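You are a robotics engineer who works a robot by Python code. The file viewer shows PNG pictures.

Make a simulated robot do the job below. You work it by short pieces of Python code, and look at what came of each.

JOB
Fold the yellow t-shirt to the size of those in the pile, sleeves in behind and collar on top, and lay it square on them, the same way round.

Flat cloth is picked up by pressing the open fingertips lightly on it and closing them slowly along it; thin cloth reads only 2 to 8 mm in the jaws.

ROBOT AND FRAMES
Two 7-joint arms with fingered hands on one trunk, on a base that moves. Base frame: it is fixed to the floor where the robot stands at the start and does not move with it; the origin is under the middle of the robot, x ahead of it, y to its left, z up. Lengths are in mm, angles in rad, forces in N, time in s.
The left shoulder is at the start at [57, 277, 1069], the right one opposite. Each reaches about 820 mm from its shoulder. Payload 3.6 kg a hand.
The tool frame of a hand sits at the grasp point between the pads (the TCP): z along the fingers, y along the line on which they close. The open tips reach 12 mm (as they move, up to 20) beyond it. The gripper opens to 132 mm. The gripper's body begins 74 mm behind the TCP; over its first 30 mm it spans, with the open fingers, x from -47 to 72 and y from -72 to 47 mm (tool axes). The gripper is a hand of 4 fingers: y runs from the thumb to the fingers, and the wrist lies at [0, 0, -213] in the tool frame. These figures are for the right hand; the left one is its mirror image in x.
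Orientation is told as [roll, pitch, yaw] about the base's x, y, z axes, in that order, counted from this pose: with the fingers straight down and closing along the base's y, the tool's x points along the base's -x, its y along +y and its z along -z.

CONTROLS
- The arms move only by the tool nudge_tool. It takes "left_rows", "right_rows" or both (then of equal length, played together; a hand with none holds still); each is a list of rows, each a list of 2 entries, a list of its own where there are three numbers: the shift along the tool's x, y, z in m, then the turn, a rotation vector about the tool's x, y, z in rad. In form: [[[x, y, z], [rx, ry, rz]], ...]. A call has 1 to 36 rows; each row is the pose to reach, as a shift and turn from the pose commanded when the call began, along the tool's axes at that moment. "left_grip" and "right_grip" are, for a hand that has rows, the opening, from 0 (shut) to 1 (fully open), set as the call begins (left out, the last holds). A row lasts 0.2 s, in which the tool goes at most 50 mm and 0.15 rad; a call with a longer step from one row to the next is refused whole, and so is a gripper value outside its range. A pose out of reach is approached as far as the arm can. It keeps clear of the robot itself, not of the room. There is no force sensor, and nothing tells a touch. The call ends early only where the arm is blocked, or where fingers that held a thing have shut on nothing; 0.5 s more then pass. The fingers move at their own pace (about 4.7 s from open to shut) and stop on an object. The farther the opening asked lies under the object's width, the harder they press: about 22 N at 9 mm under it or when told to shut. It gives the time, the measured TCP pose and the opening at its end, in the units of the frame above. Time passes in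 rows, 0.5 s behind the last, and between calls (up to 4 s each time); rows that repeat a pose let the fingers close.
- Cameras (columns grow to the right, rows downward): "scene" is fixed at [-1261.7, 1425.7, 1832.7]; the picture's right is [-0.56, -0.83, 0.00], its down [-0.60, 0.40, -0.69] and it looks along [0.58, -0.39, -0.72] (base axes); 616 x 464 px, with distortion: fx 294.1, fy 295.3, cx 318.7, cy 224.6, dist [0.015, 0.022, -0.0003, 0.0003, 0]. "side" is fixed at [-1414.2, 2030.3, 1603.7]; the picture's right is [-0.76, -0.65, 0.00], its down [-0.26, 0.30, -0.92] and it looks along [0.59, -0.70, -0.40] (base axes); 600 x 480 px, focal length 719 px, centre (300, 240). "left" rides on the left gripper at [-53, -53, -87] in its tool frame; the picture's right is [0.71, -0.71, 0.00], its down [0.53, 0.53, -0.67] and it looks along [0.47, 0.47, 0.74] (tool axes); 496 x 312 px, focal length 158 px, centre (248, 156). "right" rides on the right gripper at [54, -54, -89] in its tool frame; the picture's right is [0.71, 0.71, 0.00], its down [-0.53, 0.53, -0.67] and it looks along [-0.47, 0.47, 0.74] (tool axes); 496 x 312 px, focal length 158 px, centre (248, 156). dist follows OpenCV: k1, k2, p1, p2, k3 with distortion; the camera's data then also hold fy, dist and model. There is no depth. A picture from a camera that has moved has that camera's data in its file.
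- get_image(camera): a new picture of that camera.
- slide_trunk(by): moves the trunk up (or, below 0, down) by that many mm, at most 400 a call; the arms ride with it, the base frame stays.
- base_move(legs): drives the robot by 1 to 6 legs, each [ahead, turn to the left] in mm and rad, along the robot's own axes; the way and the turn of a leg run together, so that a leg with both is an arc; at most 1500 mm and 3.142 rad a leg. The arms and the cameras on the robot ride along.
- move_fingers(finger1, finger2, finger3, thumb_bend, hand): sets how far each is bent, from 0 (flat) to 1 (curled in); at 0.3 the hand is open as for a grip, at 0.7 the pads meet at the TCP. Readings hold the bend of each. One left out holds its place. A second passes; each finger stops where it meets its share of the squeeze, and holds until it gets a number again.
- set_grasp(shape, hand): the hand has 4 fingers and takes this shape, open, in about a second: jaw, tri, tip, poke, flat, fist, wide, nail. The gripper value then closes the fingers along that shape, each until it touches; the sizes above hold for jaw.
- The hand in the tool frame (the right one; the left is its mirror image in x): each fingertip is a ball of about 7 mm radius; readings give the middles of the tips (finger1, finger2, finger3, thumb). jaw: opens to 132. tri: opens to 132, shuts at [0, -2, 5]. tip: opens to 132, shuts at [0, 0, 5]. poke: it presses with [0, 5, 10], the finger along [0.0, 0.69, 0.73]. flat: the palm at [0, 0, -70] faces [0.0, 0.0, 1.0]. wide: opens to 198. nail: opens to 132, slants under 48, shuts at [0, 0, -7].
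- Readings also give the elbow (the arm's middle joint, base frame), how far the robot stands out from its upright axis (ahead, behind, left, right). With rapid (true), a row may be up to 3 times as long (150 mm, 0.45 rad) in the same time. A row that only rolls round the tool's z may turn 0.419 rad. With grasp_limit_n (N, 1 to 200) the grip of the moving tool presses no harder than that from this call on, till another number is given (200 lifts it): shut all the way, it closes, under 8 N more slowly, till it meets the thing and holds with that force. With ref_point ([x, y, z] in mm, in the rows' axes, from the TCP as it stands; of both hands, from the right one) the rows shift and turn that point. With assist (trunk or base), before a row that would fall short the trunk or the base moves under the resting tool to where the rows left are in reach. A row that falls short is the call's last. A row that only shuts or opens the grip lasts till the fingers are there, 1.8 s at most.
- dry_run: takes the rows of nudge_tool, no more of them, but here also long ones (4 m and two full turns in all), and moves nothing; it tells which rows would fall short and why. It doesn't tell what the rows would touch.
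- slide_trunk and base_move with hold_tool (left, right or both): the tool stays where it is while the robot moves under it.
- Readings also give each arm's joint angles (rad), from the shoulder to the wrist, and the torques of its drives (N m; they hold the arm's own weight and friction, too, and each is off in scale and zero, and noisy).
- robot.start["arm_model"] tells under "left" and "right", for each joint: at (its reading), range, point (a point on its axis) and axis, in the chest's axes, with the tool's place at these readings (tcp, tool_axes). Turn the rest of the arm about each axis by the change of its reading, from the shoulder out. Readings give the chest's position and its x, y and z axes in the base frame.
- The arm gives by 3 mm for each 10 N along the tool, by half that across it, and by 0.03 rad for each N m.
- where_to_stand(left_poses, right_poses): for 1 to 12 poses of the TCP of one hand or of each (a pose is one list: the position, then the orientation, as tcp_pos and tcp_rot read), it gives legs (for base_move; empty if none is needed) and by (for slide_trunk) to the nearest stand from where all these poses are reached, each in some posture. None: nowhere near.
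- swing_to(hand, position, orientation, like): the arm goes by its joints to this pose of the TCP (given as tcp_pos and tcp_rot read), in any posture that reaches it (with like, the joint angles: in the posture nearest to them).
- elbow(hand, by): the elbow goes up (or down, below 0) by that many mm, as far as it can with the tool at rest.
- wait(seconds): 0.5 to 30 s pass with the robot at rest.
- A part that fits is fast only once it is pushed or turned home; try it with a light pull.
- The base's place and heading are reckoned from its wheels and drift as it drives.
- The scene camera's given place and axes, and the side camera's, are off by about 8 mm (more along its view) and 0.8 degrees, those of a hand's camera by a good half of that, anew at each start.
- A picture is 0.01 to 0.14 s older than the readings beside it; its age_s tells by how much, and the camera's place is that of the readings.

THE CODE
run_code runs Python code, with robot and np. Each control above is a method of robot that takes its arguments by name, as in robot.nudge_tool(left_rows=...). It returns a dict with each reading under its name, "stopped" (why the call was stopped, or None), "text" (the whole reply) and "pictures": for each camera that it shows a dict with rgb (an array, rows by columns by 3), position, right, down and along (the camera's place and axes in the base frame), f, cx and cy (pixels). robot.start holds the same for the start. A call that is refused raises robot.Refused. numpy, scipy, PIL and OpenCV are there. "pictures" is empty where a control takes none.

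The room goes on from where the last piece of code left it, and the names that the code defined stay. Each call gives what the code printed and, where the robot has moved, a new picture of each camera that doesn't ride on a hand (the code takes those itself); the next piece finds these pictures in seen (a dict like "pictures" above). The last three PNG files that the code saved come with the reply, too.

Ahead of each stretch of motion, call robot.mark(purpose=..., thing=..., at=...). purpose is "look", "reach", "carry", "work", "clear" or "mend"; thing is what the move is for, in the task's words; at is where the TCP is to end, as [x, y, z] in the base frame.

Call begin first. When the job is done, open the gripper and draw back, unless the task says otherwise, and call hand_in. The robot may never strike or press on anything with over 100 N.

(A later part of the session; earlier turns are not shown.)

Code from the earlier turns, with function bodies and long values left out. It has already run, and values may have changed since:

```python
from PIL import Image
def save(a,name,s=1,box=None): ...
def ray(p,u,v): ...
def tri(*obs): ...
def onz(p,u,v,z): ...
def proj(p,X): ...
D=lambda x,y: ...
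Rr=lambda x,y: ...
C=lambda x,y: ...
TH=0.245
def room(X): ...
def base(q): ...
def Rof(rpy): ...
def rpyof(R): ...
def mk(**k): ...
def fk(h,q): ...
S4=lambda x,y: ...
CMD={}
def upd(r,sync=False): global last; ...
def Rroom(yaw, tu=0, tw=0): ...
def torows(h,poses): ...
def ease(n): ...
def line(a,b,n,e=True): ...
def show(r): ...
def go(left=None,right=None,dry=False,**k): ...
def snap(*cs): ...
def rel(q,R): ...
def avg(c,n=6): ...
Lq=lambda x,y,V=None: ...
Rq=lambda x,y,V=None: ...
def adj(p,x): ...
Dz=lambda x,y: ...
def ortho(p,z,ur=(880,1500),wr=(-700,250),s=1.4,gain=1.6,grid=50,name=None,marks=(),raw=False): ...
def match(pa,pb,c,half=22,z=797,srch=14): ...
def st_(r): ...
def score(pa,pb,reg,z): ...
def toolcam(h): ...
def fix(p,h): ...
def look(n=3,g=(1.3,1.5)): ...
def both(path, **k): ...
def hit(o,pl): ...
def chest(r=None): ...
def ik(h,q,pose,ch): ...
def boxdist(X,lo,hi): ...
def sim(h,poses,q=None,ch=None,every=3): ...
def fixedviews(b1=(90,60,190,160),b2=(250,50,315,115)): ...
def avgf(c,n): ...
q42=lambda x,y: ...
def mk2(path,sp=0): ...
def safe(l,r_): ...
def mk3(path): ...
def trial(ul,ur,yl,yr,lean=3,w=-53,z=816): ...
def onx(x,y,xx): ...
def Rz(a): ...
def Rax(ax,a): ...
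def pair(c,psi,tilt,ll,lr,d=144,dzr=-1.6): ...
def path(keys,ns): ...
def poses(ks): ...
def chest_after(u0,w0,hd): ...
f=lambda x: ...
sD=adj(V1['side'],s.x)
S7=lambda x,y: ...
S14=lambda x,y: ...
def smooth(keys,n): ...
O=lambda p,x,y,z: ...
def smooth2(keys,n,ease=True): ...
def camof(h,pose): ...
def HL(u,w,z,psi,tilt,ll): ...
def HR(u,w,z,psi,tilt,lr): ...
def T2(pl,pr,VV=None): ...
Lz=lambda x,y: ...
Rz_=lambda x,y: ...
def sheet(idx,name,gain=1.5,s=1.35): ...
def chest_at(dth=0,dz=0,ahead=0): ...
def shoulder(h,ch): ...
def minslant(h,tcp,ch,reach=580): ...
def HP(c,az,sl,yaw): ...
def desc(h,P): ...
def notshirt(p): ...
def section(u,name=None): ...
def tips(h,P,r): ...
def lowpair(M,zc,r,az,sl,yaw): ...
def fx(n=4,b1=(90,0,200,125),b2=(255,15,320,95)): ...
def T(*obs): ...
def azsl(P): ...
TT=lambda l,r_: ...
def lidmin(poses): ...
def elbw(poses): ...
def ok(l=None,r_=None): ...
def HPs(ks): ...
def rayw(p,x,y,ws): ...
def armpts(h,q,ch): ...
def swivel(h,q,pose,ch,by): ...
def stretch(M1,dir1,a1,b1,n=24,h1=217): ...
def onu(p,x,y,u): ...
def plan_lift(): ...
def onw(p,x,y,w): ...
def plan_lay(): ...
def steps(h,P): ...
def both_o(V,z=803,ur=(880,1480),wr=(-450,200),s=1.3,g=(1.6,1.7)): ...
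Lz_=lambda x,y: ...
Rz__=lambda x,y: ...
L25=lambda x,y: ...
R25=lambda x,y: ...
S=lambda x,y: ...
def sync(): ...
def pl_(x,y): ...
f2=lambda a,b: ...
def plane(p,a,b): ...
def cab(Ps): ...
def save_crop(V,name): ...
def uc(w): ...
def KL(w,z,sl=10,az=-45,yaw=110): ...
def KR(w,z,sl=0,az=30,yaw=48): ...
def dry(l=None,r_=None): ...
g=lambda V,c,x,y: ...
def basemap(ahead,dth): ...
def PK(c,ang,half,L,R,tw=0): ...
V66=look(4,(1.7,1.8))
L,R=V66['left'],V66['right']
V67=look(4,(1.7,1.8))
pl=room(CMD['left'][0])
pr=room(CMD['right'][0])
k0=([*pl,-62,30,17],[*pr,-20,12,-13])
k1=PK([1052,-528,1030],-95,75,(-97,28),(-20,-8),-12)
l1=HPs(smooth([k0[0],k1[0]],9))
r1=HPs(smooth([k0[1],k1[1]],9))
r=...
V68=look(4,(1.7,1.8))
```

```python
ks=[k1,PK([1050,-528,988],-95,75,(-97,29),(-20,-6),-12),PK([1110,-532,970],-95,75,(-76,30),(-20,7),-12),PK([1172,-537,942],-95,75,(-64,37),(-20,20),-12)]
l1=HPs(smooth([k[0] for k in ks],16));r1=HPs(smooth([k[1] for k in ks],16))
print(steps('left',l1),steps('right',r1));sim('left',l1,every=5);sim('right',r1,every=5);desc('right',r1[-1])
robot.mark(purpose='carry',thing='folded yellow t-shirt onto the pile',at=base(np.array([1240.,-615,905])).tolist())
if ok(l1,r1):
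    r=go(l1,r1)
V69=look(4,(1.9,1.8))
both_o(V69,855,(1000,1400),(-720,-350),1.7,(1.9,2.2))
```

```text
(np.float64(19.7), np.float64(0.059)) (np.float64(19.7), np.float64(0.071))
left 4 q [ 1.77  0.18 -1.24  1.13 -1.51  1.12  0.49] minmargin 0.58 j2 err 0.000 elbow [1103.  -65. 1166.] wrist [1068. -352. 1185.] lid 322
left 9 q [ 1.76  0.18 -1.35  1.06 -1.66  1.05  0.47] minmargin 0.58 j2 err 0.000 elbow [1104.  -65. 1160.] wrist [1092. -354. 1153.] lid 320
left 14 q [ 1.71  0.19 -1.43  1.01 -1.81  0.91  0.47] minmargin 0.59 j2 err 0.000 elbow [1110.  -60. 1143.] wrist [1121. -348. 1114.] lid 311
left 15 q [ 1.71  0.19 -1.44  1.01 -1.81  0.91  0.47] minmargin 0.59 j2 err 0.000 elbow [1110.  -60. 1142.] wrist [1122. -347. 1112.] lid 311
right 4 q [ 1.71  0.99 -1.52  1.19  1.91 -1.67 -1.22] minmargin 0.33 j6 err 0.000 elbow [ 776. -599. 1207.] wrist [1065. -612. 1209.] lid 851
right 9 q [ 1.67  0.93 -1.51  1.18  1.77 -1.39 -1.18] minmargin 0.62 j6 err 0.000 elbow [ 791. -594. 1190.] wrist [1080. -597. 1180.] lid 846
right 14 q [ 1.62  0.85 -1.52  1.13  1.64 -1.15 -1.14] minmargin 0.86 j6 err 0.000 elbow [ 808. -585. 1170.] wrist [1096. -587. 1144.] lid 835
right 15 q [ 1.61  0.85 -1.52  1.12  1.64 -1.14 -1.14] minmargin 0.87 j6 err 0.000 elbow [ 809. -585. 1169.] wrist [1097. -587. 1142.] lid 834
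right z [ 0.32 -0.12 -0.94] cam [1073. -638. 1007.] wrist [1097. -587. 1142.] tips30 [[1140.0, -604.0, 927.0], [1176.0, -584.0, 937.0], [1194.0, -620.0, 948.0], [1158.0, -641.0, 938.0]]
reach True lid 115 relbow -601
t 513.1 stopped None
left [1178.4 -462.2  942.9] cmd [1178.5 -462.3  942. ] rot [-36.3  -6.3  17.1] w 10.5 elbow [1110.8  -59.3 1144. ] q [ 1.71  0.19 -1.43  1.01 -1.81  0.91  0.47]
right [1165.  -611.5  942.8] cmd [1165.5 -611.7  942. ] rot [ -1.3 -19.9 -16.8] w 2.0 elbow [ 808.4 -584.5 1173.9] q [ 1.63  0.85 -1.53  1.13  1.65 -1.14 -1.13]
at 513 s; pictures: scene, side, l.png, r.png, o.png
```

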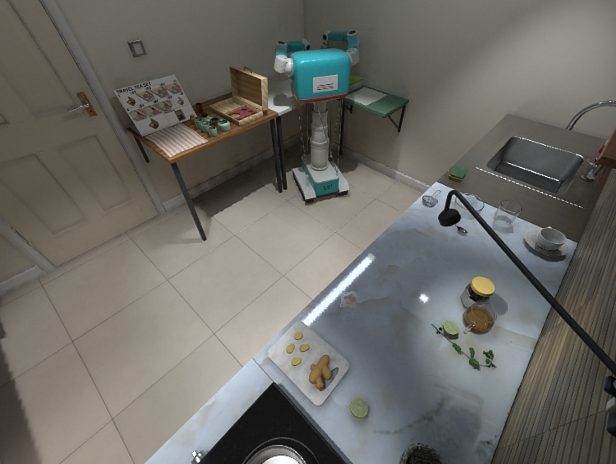

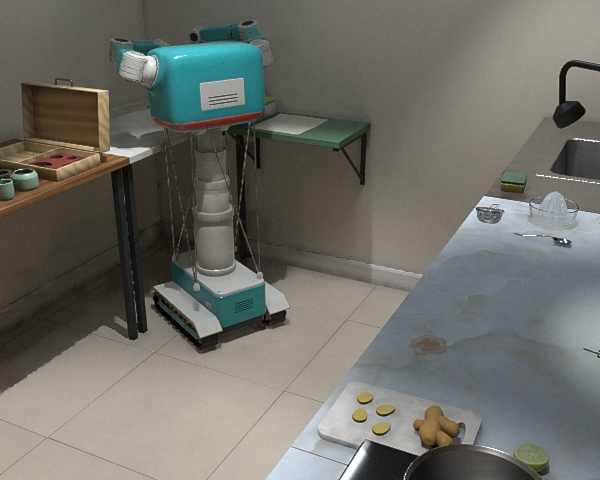

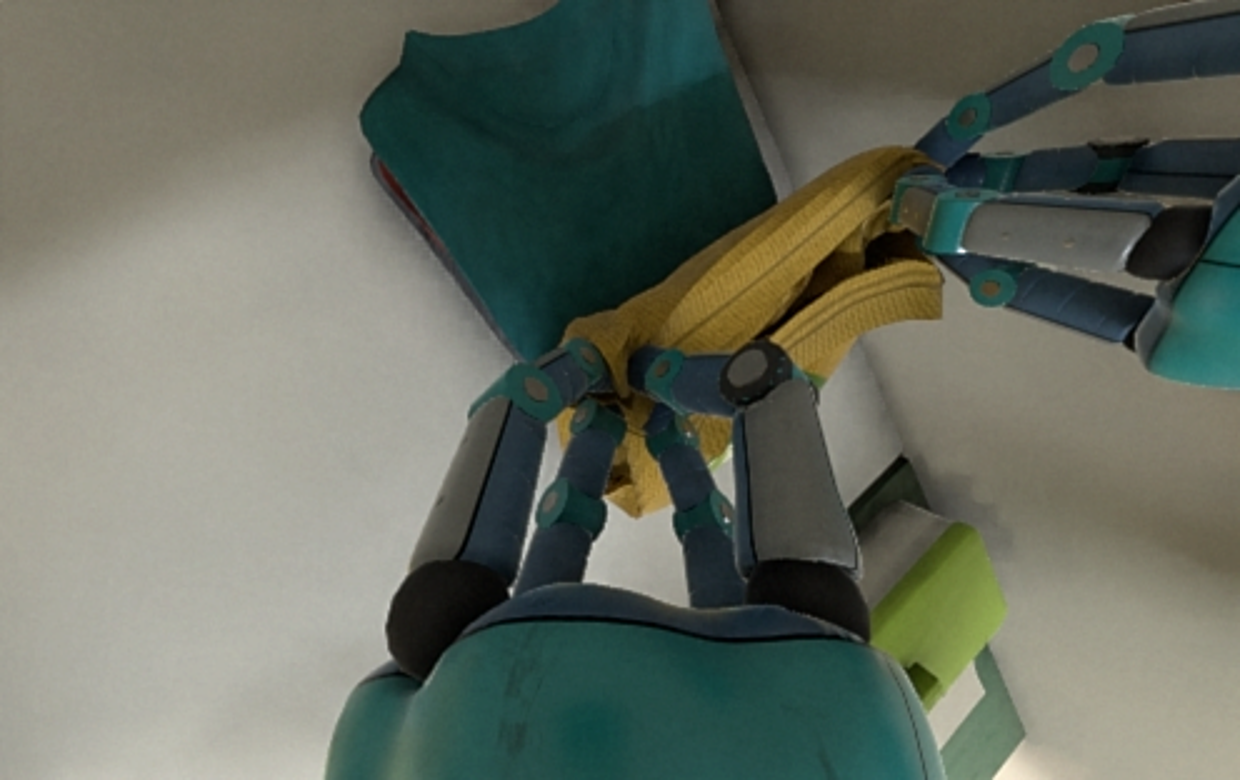

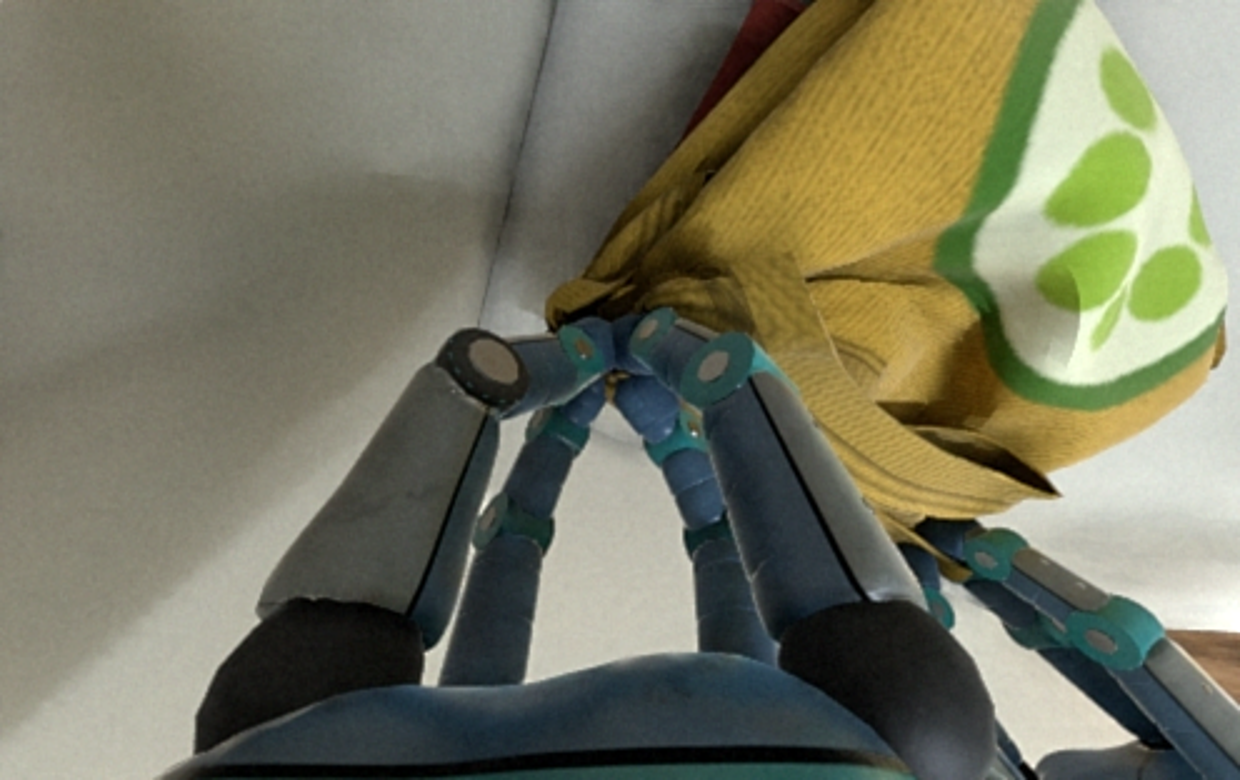

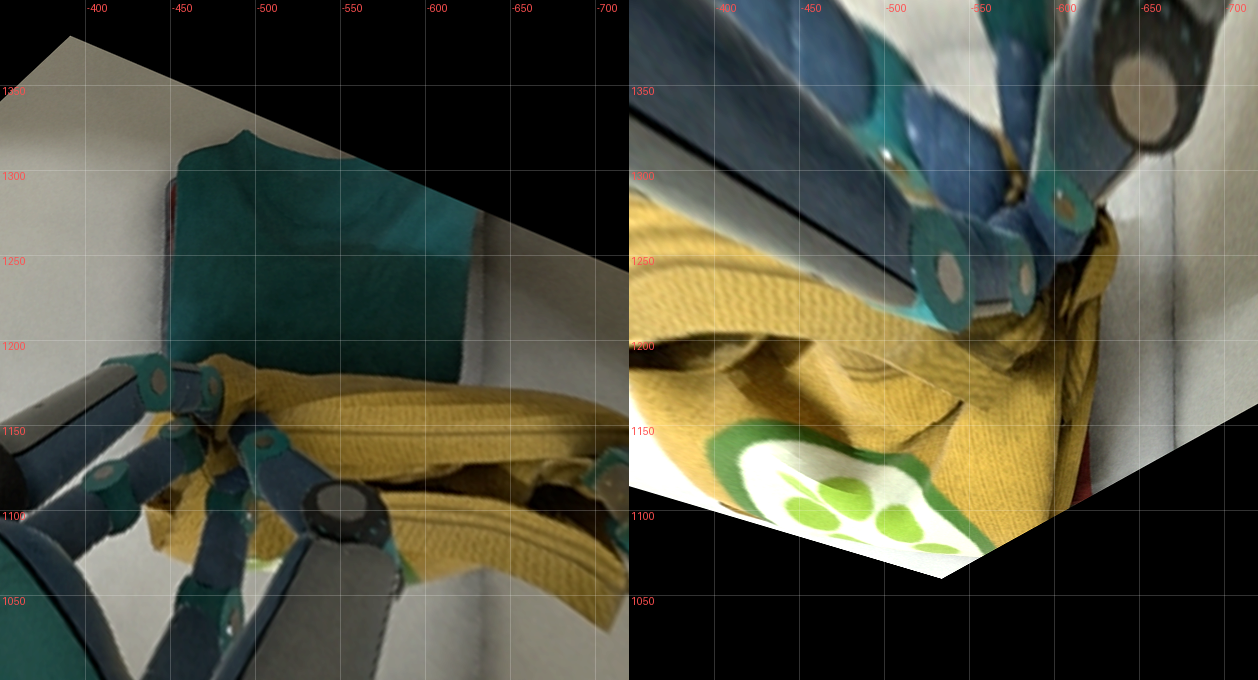

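```python
ks=[ks[-1],PK([1210,-539,922],-95,75,(-60,42),(-21,28),-9),PK([1245,-541,905],-95,75,(-56,46),(-22,36),-5)]
l1=HPs(smooth([k[0] for k in ks],10));r1=HPs(smooth([k[1] for k in ks],10))
print(steps('left',l1),steps('right',r1));sim('left',l1,every=10);sim('right',r1,every=10);desc('right',r1[-1]);desc('left',l1[-1])
if ok(l1,r1):
    r=go(l1,r1)
V70=look(4,(1.9,1.8))
both_o(V70,865,(1000,1400),(-720,-350),1.7,(1.9,2.0))
```

```text
(np.float64(12.4), np.float64(0.028)) (np.float64(12.4), np.float64(0.046))
left 9 q [ 1.62  0.15 -1.52  0.83 -1.99  0.7   0.46] minmargin 0.55 j2 err 0.000 elbow [1108.  -61. 1109.] wrist [1166. -339. 1053.] lid 308
right 9 q [ 1.55  0.7  -1.58  0.99  1.42 -0.8  -1.13] minmargin 0.95 j4 err 0.000 elbow [ 839. -562. 1136.] wrist [1122. -569. 1077.] lid 810
right z [ 0.54 -0.22 -0.81] cam [1135. -643.  952.] wrist [1122. -569. 1077.] tips30 [[1217.0, -614.0, 884.0], [1248.0, -588.0, 897.0], [1266.0, -620.0, 918.0], [1235.0, -646.0, 905.0]]
left z [ 0.4  -0.6  -0.69] cam [1271. -435. 1016.] wrist [1166. -339. 1053.] tips30 [[1281.0, -459.0, 909.0], [1251.0, -448.0, 881.0], [1226.0, -480.0, 894.0], [1256.0, -491.0, 922.0]]
reach True lid 114 relbow -584
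t 519.8 stopped None
left [1251.2 -466.6  905.9] cmd [1251.5 -466.3  905. ] rot [-44.3 -13.4  20.3] w 10.5 elbow [1108.4  -60.7 1109.7] q [ 1.62  0.15 -1.52  0.84 -1.98  0.7   0.46]
right [1238.  -615.7  906.5] cmd [1238.5 -615.7  905. ] rot [ -8.5 -35.2  -7.3] w 2.0 elbow [ 836.1 -563.6 1136. ] q [ 1.54  0.71 -1.56  1.    1.4  -0.82 -1.13]
at 520 s; pictures: scene, side, l.png, r.png, o.png
```

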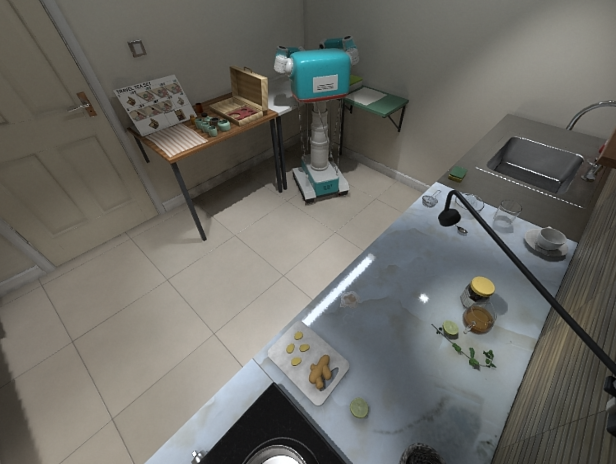

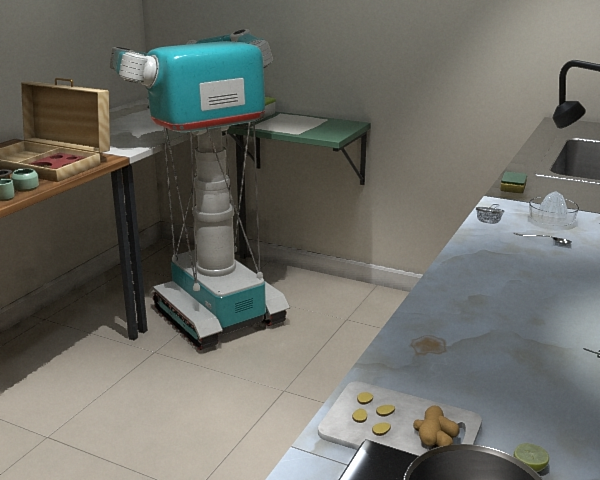

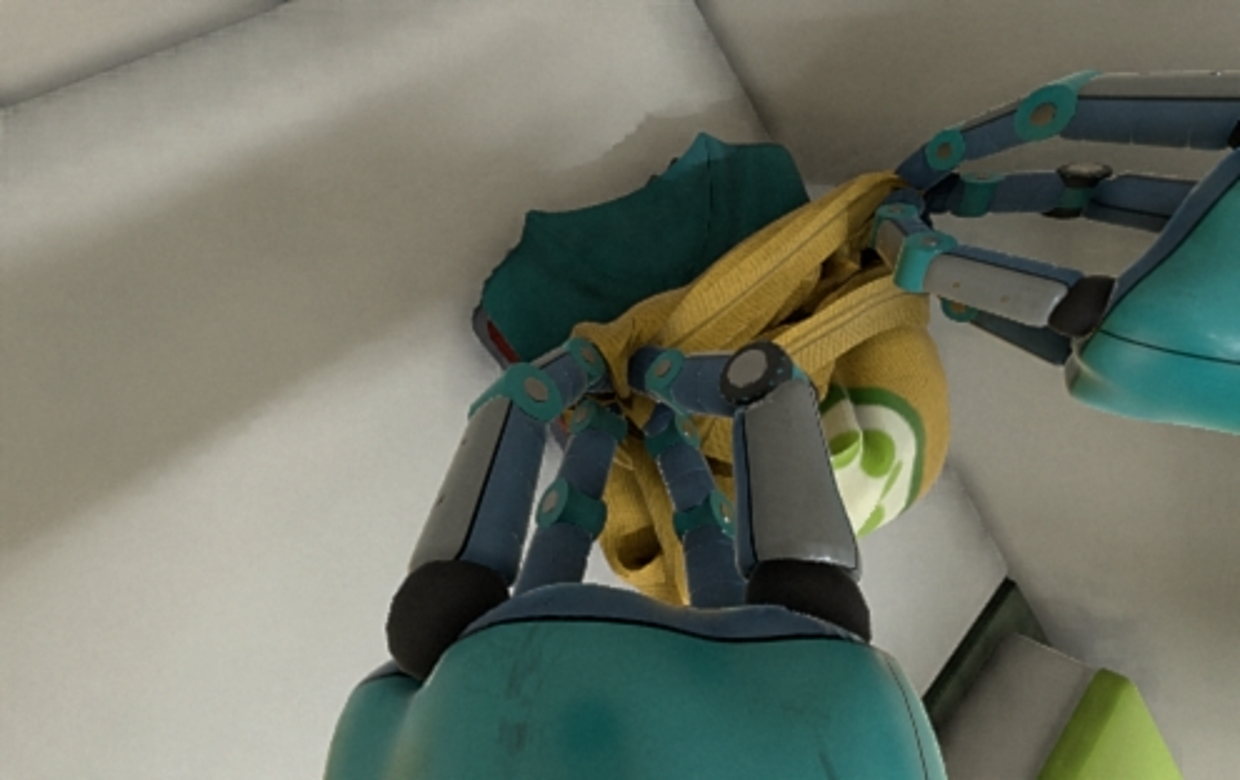

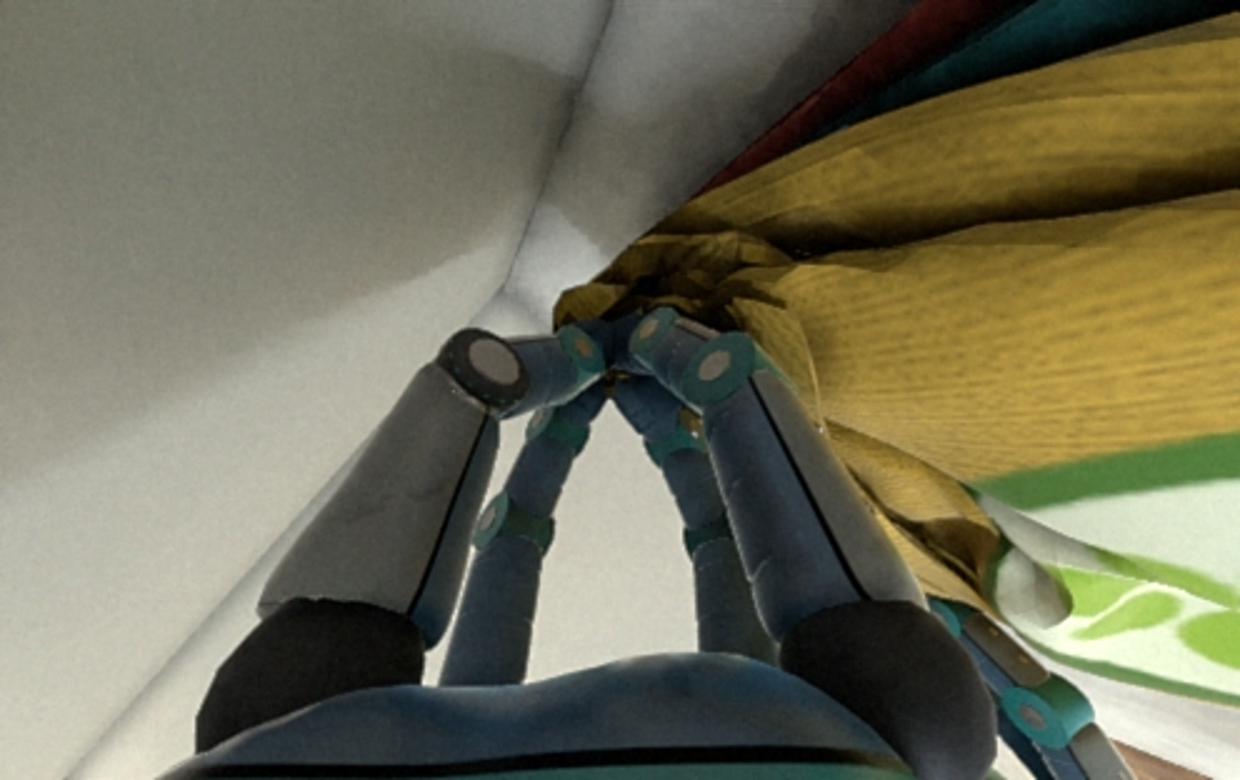

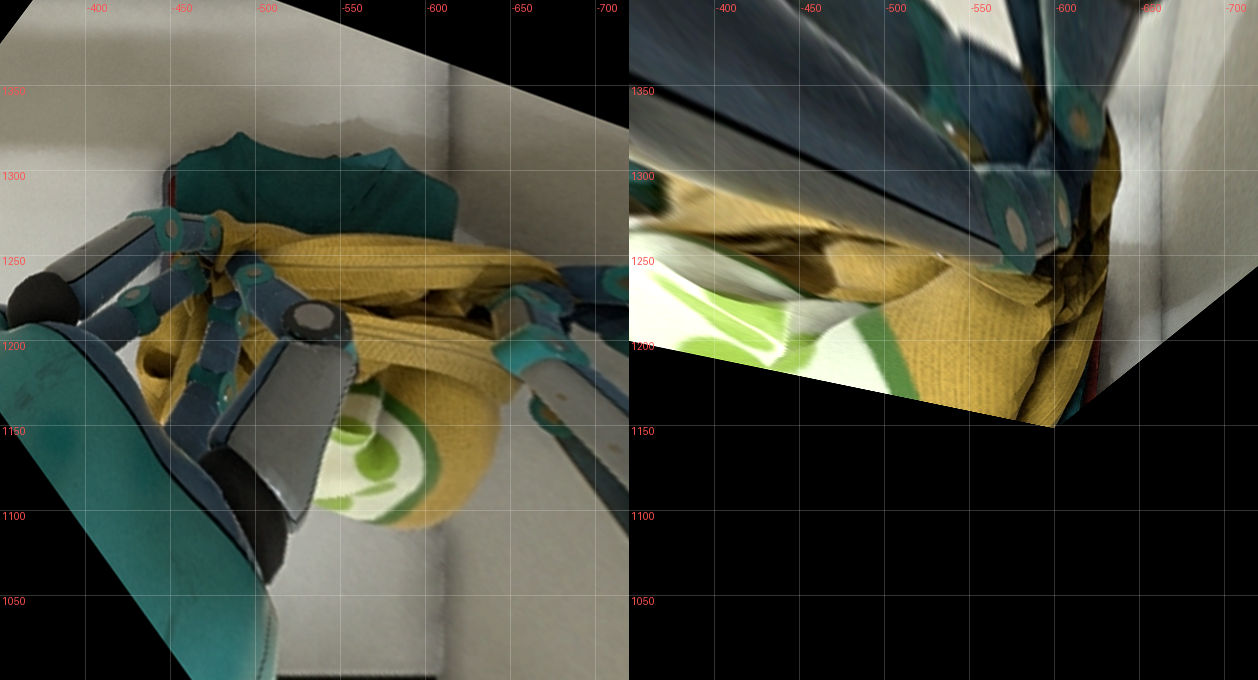

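```python
k=PK([1254,-542,893],-95,75,(-56,46),(-22,36),-4)
l1=line(CMD['left'],HPs([k[0]])[0],4);r1=line(CMD['right'],HPs([k[1]])[0],4)
def back(P,d,up=0):return (P[0]-d*P[1][:,2]+[0,0,up],P[1])
l2=[back(l1[-1],0,z) for z in (0,2,4,6,8)];r2=[back(r1[-1],0,z) for z in (0,2,4,6,8)]
l2+=line(l2[-1],back(l1[-1],60,45),8);r2+=line(r2[-1],back(r1[-1],60,45),8)
if ok(l1+l2,r1+r2):
    r=go(l1,r1)
    robot.mark(purpose='clear',thing='folded yellow t-shirt',at=r2[-1][0].tolist())
    r=go(l2,r2,left_grip=0.33,right_grip=0.3)
V71=look(6,(1.9,1.8))
both_o(V71,875,(1000,1400),(-720,-350),1.7,(1.9,2.0))
```

```text
reach True lid 114 relbow -580
t 525.4 stopped None
left [1259.6 -467.3  894.4] cmd [1260.5 -467.3  893. ] rot [-44.3 -13.4  20.3] w 10.5 elbow [1103.3  -64.5 1101.1] q [ 1.6   0.12 -1.51  0.76 -1.96  0.68  0.4 ]
right [1246.4 -616.9  894.7] cmd [1247.5 -616.7  893. ] rot [ -9.3 -35.1  -6.4] w 2.0 elbow [ 845.6 -554.8 1124.9] q [ 1.52  0.66 -1.55  0.92  1.41 -0.8  -1.18]
t 529.1 stopped None
left [1236.3 -431.3  980.4] cmd [1236.4 -431.5  979.7] rot [-44.2 -13.4  20.3] w 44.1 elbow [1140.1  -16.1 1165. ] q [ 1.73  0.37 -1.48  1.19 -2.    0.85  0.6 ]
right [1214.1 -603.4  987.6] cmd [1214.8 -603.5  986.5] rot [ -9.4 -35.1  -5.9] w 40.6 elbow [ 808.9 -581.6 1187. ] q [ 1.67  0.85 -1.54  1.22  1.42 -0.95 -1.08]
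at 529 s; pictures: scene, side, l.png, r.png, o.png
```

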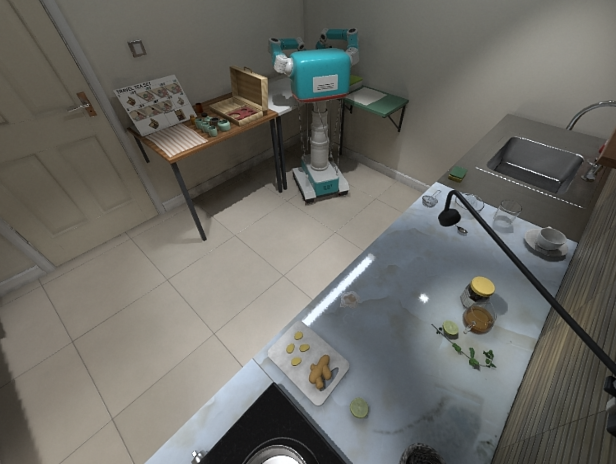

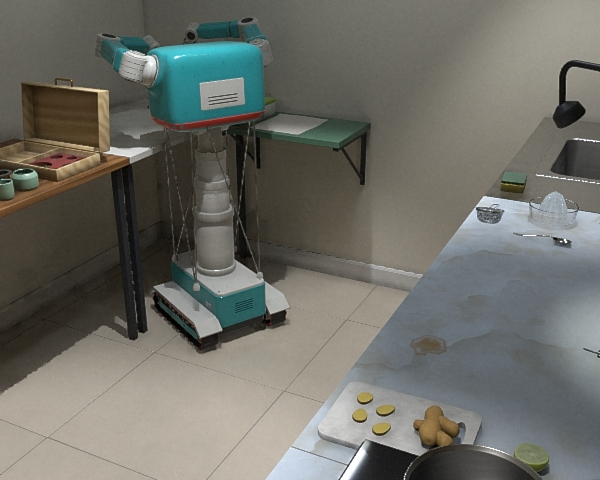

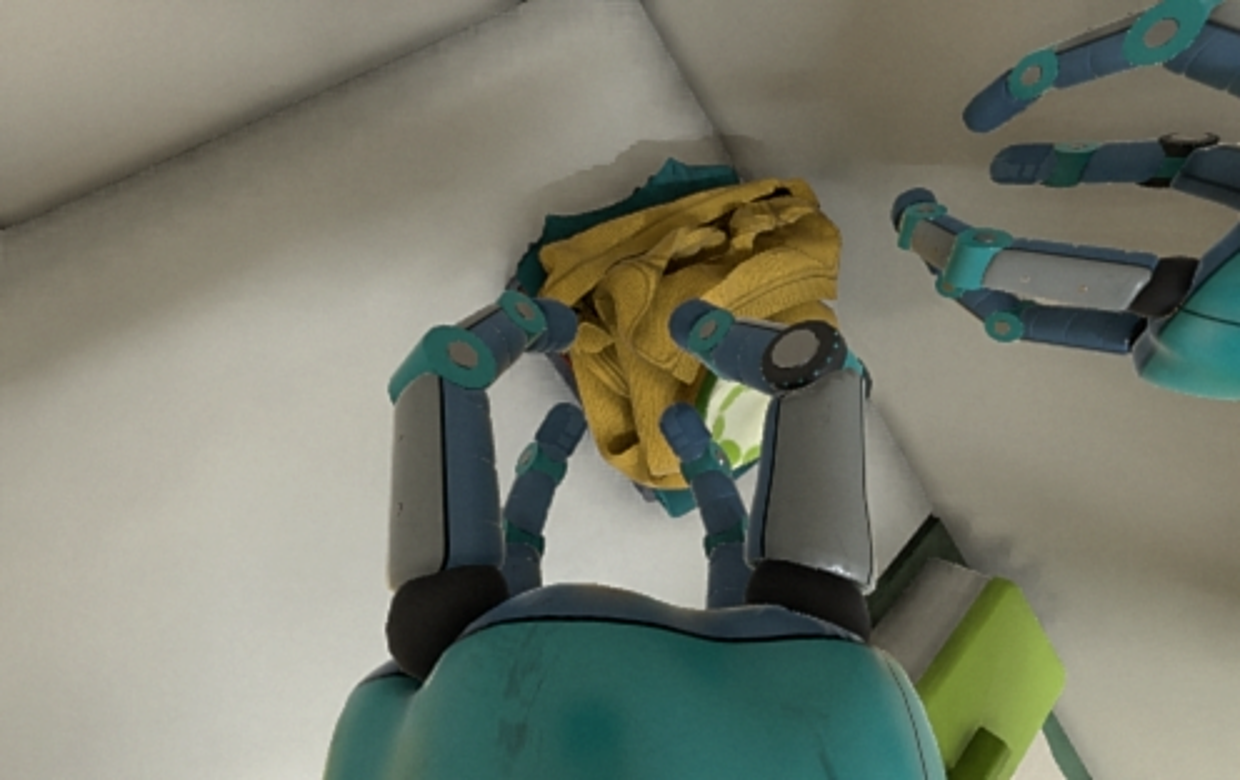

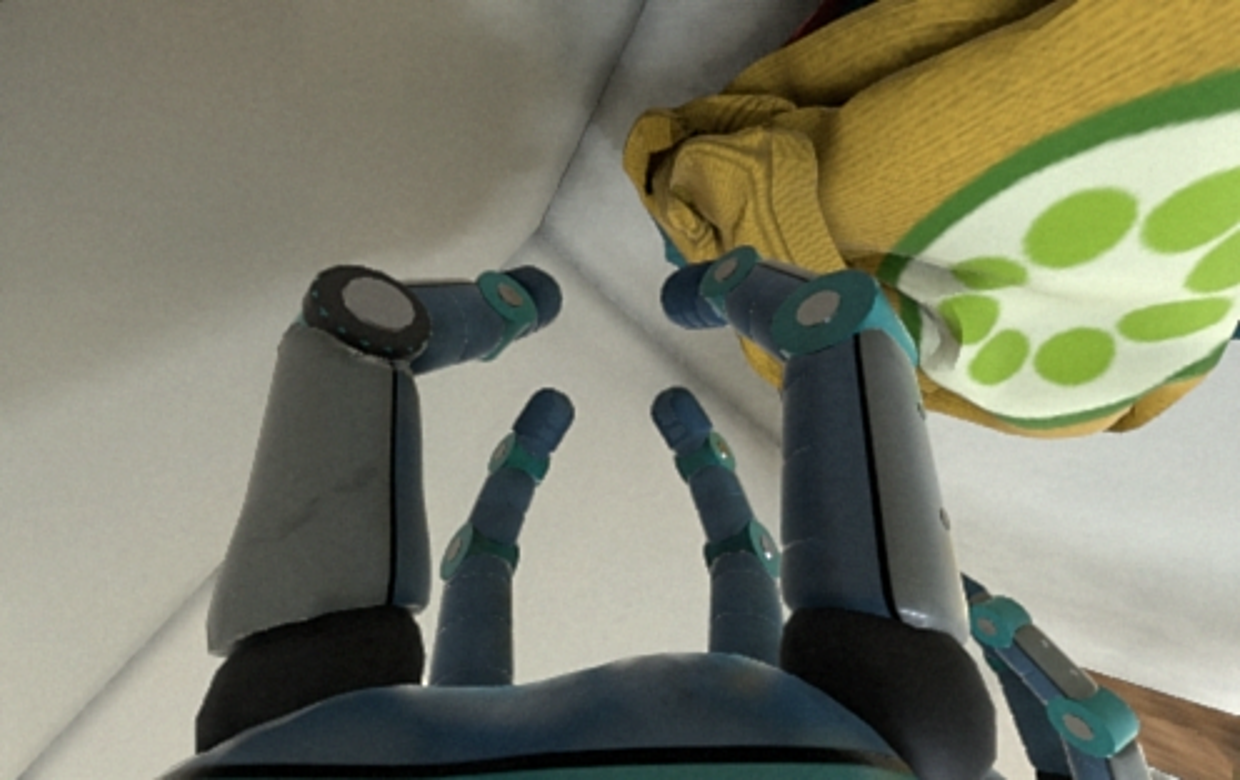

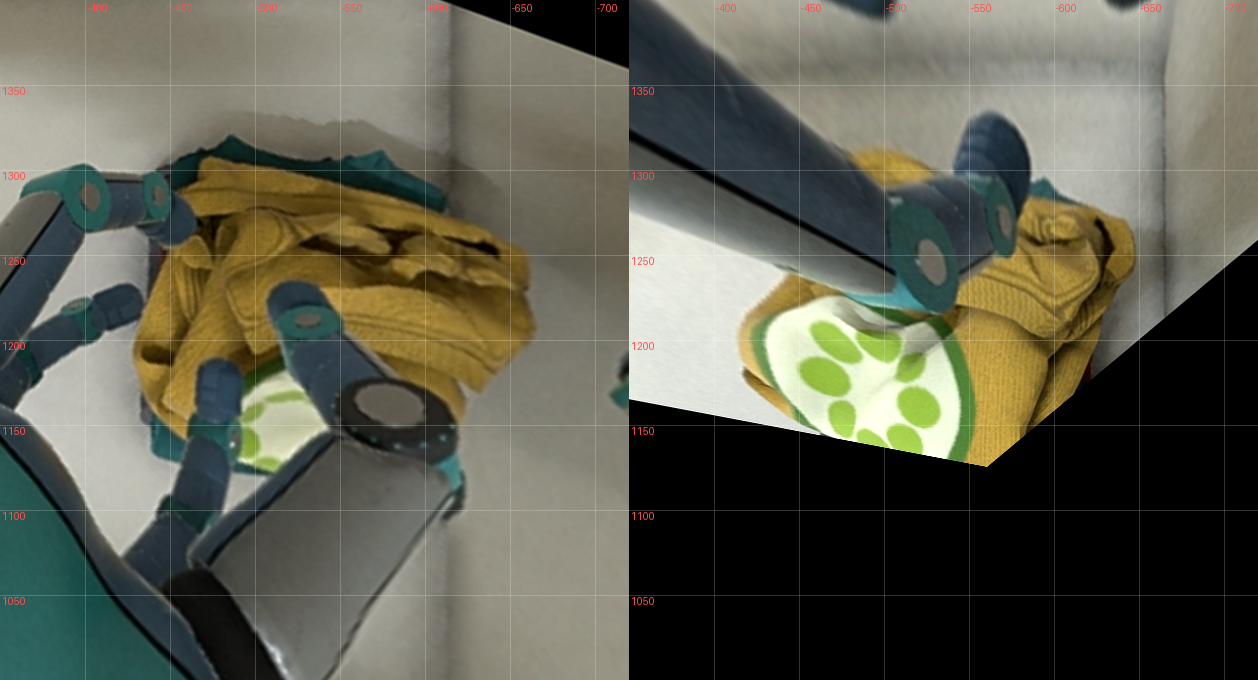

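```python
V71=look(14,(1.9,1.8))
im=np.clip(V71['left']['rgb']*2.2,0,255).astype(np.uint8)
Image.fromarray(im).crop((195,55,355,215)).resize((160*7,160*7),Image.BICUBIC).save('l.png')
im=np.clip(V71['right']['rgb']*2.0,0,255).astype(np.uint8)
Image.fromarray(im).crop((240,0,496,185)).resize((256*5,185*5),Image.BICUBIC).save('r.png')
L,R=V71['left'],V71['right']
print(room(L['position']),room(R['position']))
```

```text
[1259.4 -400.2 1097.6] [1121.4 -626.5 1029.4]
at 529 s; pictures: l.png, r.png
```

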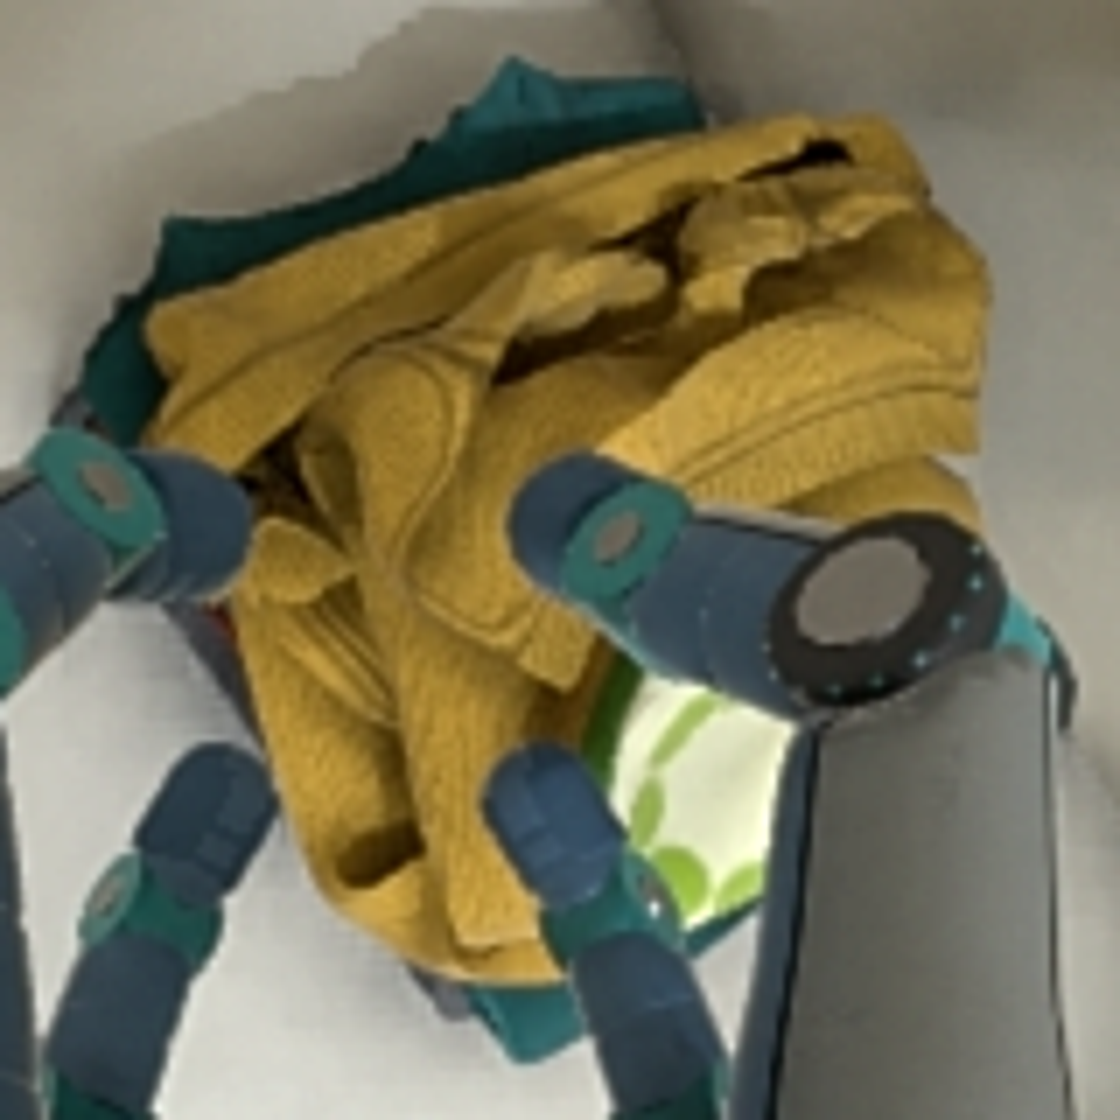

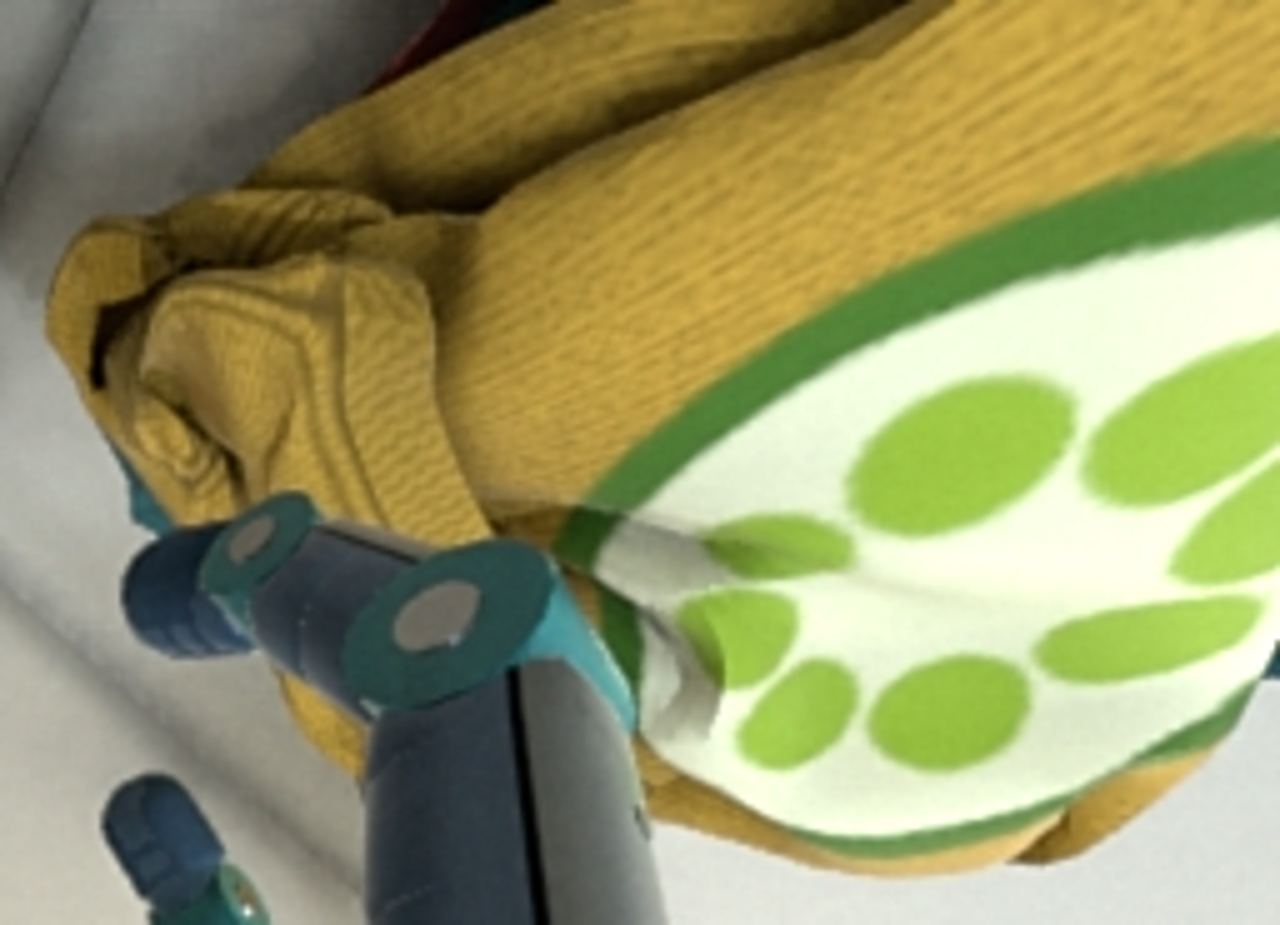

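```python
import inspect
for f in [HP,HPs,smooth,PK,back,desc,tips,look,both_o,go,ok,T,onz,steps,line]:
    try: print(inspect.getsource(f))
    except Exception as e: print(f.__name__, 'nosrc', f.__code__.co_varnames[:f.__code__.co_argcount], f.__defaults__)
V72=look(6,1.0) if look.__code__.co_argcount>=2 else look()
```

```text
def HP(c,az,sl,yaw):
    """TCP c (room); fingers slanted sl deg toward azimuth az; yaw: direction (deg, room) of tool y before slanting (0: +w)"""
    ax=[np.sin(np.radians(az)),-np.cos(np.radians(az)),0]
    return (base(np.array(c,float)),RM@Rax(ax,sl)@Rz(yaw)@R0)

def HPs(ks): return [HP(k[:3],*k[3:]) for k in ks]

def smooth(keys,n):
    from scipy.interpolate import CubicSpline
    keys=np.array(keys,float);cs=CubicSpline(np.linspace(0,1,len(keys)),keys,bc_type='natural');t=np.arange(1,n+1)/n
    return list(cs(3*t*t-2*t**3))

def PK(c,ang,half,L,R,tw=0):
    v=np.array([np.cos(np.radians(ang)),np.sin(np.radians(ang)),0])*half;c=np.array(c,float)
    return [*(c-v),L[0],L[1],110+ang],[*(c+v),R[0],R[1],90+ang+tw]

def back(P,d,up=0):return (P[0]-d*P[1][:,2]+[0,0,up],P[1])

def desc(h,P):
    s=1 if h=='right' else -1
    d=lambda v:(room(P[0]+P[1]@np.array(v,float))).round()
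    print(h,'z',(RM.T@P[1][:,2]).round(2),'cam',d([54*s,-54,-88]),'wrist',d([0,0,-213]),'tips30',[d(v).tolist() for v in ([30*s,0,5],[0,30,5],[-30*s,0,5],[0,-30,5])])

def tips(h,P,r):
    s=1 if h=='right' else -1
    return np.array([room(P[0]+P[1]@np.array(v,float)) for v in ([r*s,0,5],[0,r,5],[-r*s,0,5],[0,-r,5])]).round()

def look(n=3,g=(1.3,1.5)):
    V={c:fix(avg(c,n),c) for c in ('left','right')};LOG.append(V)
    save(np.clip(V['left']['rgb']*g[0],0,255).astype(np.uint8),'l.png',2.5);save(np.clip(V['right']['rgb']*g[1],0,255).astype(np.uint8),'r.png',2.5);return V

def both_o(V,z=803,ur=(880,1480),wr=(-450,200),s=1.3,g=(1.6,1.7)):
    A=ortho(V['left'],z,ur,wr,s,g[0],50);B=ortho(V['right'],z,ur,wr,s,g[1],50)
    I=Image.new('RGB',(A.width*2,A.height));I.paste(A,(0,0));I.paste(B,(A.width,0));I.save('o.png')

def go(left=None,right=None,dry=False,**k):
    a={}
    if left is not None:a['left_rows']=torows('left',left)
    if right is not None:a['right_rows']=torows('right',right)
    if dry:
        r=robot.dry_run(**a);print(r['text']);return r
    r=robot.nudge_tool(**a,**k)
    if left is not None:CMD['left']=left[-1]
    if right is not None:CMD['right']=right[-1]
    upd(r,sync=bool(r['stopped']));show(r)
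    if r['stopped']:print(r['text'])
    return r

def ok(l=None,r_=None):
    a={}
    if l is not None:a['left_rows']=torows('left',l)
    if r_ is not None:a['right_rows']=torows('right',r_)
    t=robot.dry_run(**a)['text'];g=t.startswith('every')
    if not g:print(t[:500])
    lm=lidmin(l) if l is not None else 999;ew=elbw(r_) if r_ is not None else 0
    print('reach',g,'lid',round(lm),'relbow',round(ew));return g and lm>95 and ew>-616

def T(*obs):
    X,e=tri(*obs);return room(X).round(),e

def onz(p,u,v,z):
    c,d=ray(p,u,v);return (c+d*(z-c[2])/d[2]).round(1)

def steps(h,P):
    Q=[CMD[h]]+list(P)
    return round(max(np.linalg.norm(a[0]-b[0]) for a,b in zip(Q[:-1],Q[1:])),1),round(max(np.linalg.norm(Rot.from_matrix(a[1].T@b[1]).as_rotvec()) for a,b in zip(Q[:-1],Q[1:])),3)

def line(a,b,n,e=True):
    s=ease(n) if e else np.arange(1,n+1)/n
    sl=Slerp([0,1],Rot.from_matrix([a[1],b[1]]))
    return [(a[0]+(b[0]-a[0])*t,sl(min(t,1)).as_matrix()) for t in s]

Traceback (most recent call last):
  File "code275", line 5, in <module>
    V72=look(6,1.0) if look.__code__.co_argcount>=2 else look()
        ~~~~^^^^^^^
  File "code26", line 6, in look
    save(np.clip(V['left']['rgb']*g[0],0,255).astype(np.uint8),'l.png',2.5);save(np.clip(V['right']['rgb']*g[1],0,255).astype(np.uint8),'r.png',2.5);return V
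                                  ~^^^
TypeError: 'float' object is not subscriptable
at 529 s; pictures: none, as the robot has not moved
```

```python
V72=look(6,(1.3,1.5))
for h in ('left','right'): desc(h,CMD[h])
both_o(V72,z=905,ur=(1050,1400),wr=(-700,-380),s=2.2,g=(1.3,1.5))
```

```text
left z [ 0.4  -0.6  -0.69] cam [1255. -400. 1090.] wrist [1151. -304. 1128.] tips30 [[1266.0, -424.0, 983.0], [1236.0, -413.0, 956.0], [1211.0, -445.0, 969.0], [1241.0, -456.0, 997.0]]
right z [ 0.54 -0.22 -0.81] cam [1112. -632. 1034.] wrist [1099. -557. 1159.] tips30 [[1193.0, -602.0, 965.0], [1223.0, -576.0, 978.0], [1242.0, -607.0, 1000.0], [1212.0, -634.0, 986.0]]
at 529 s; pictures: l.png, r.png, o.png
```

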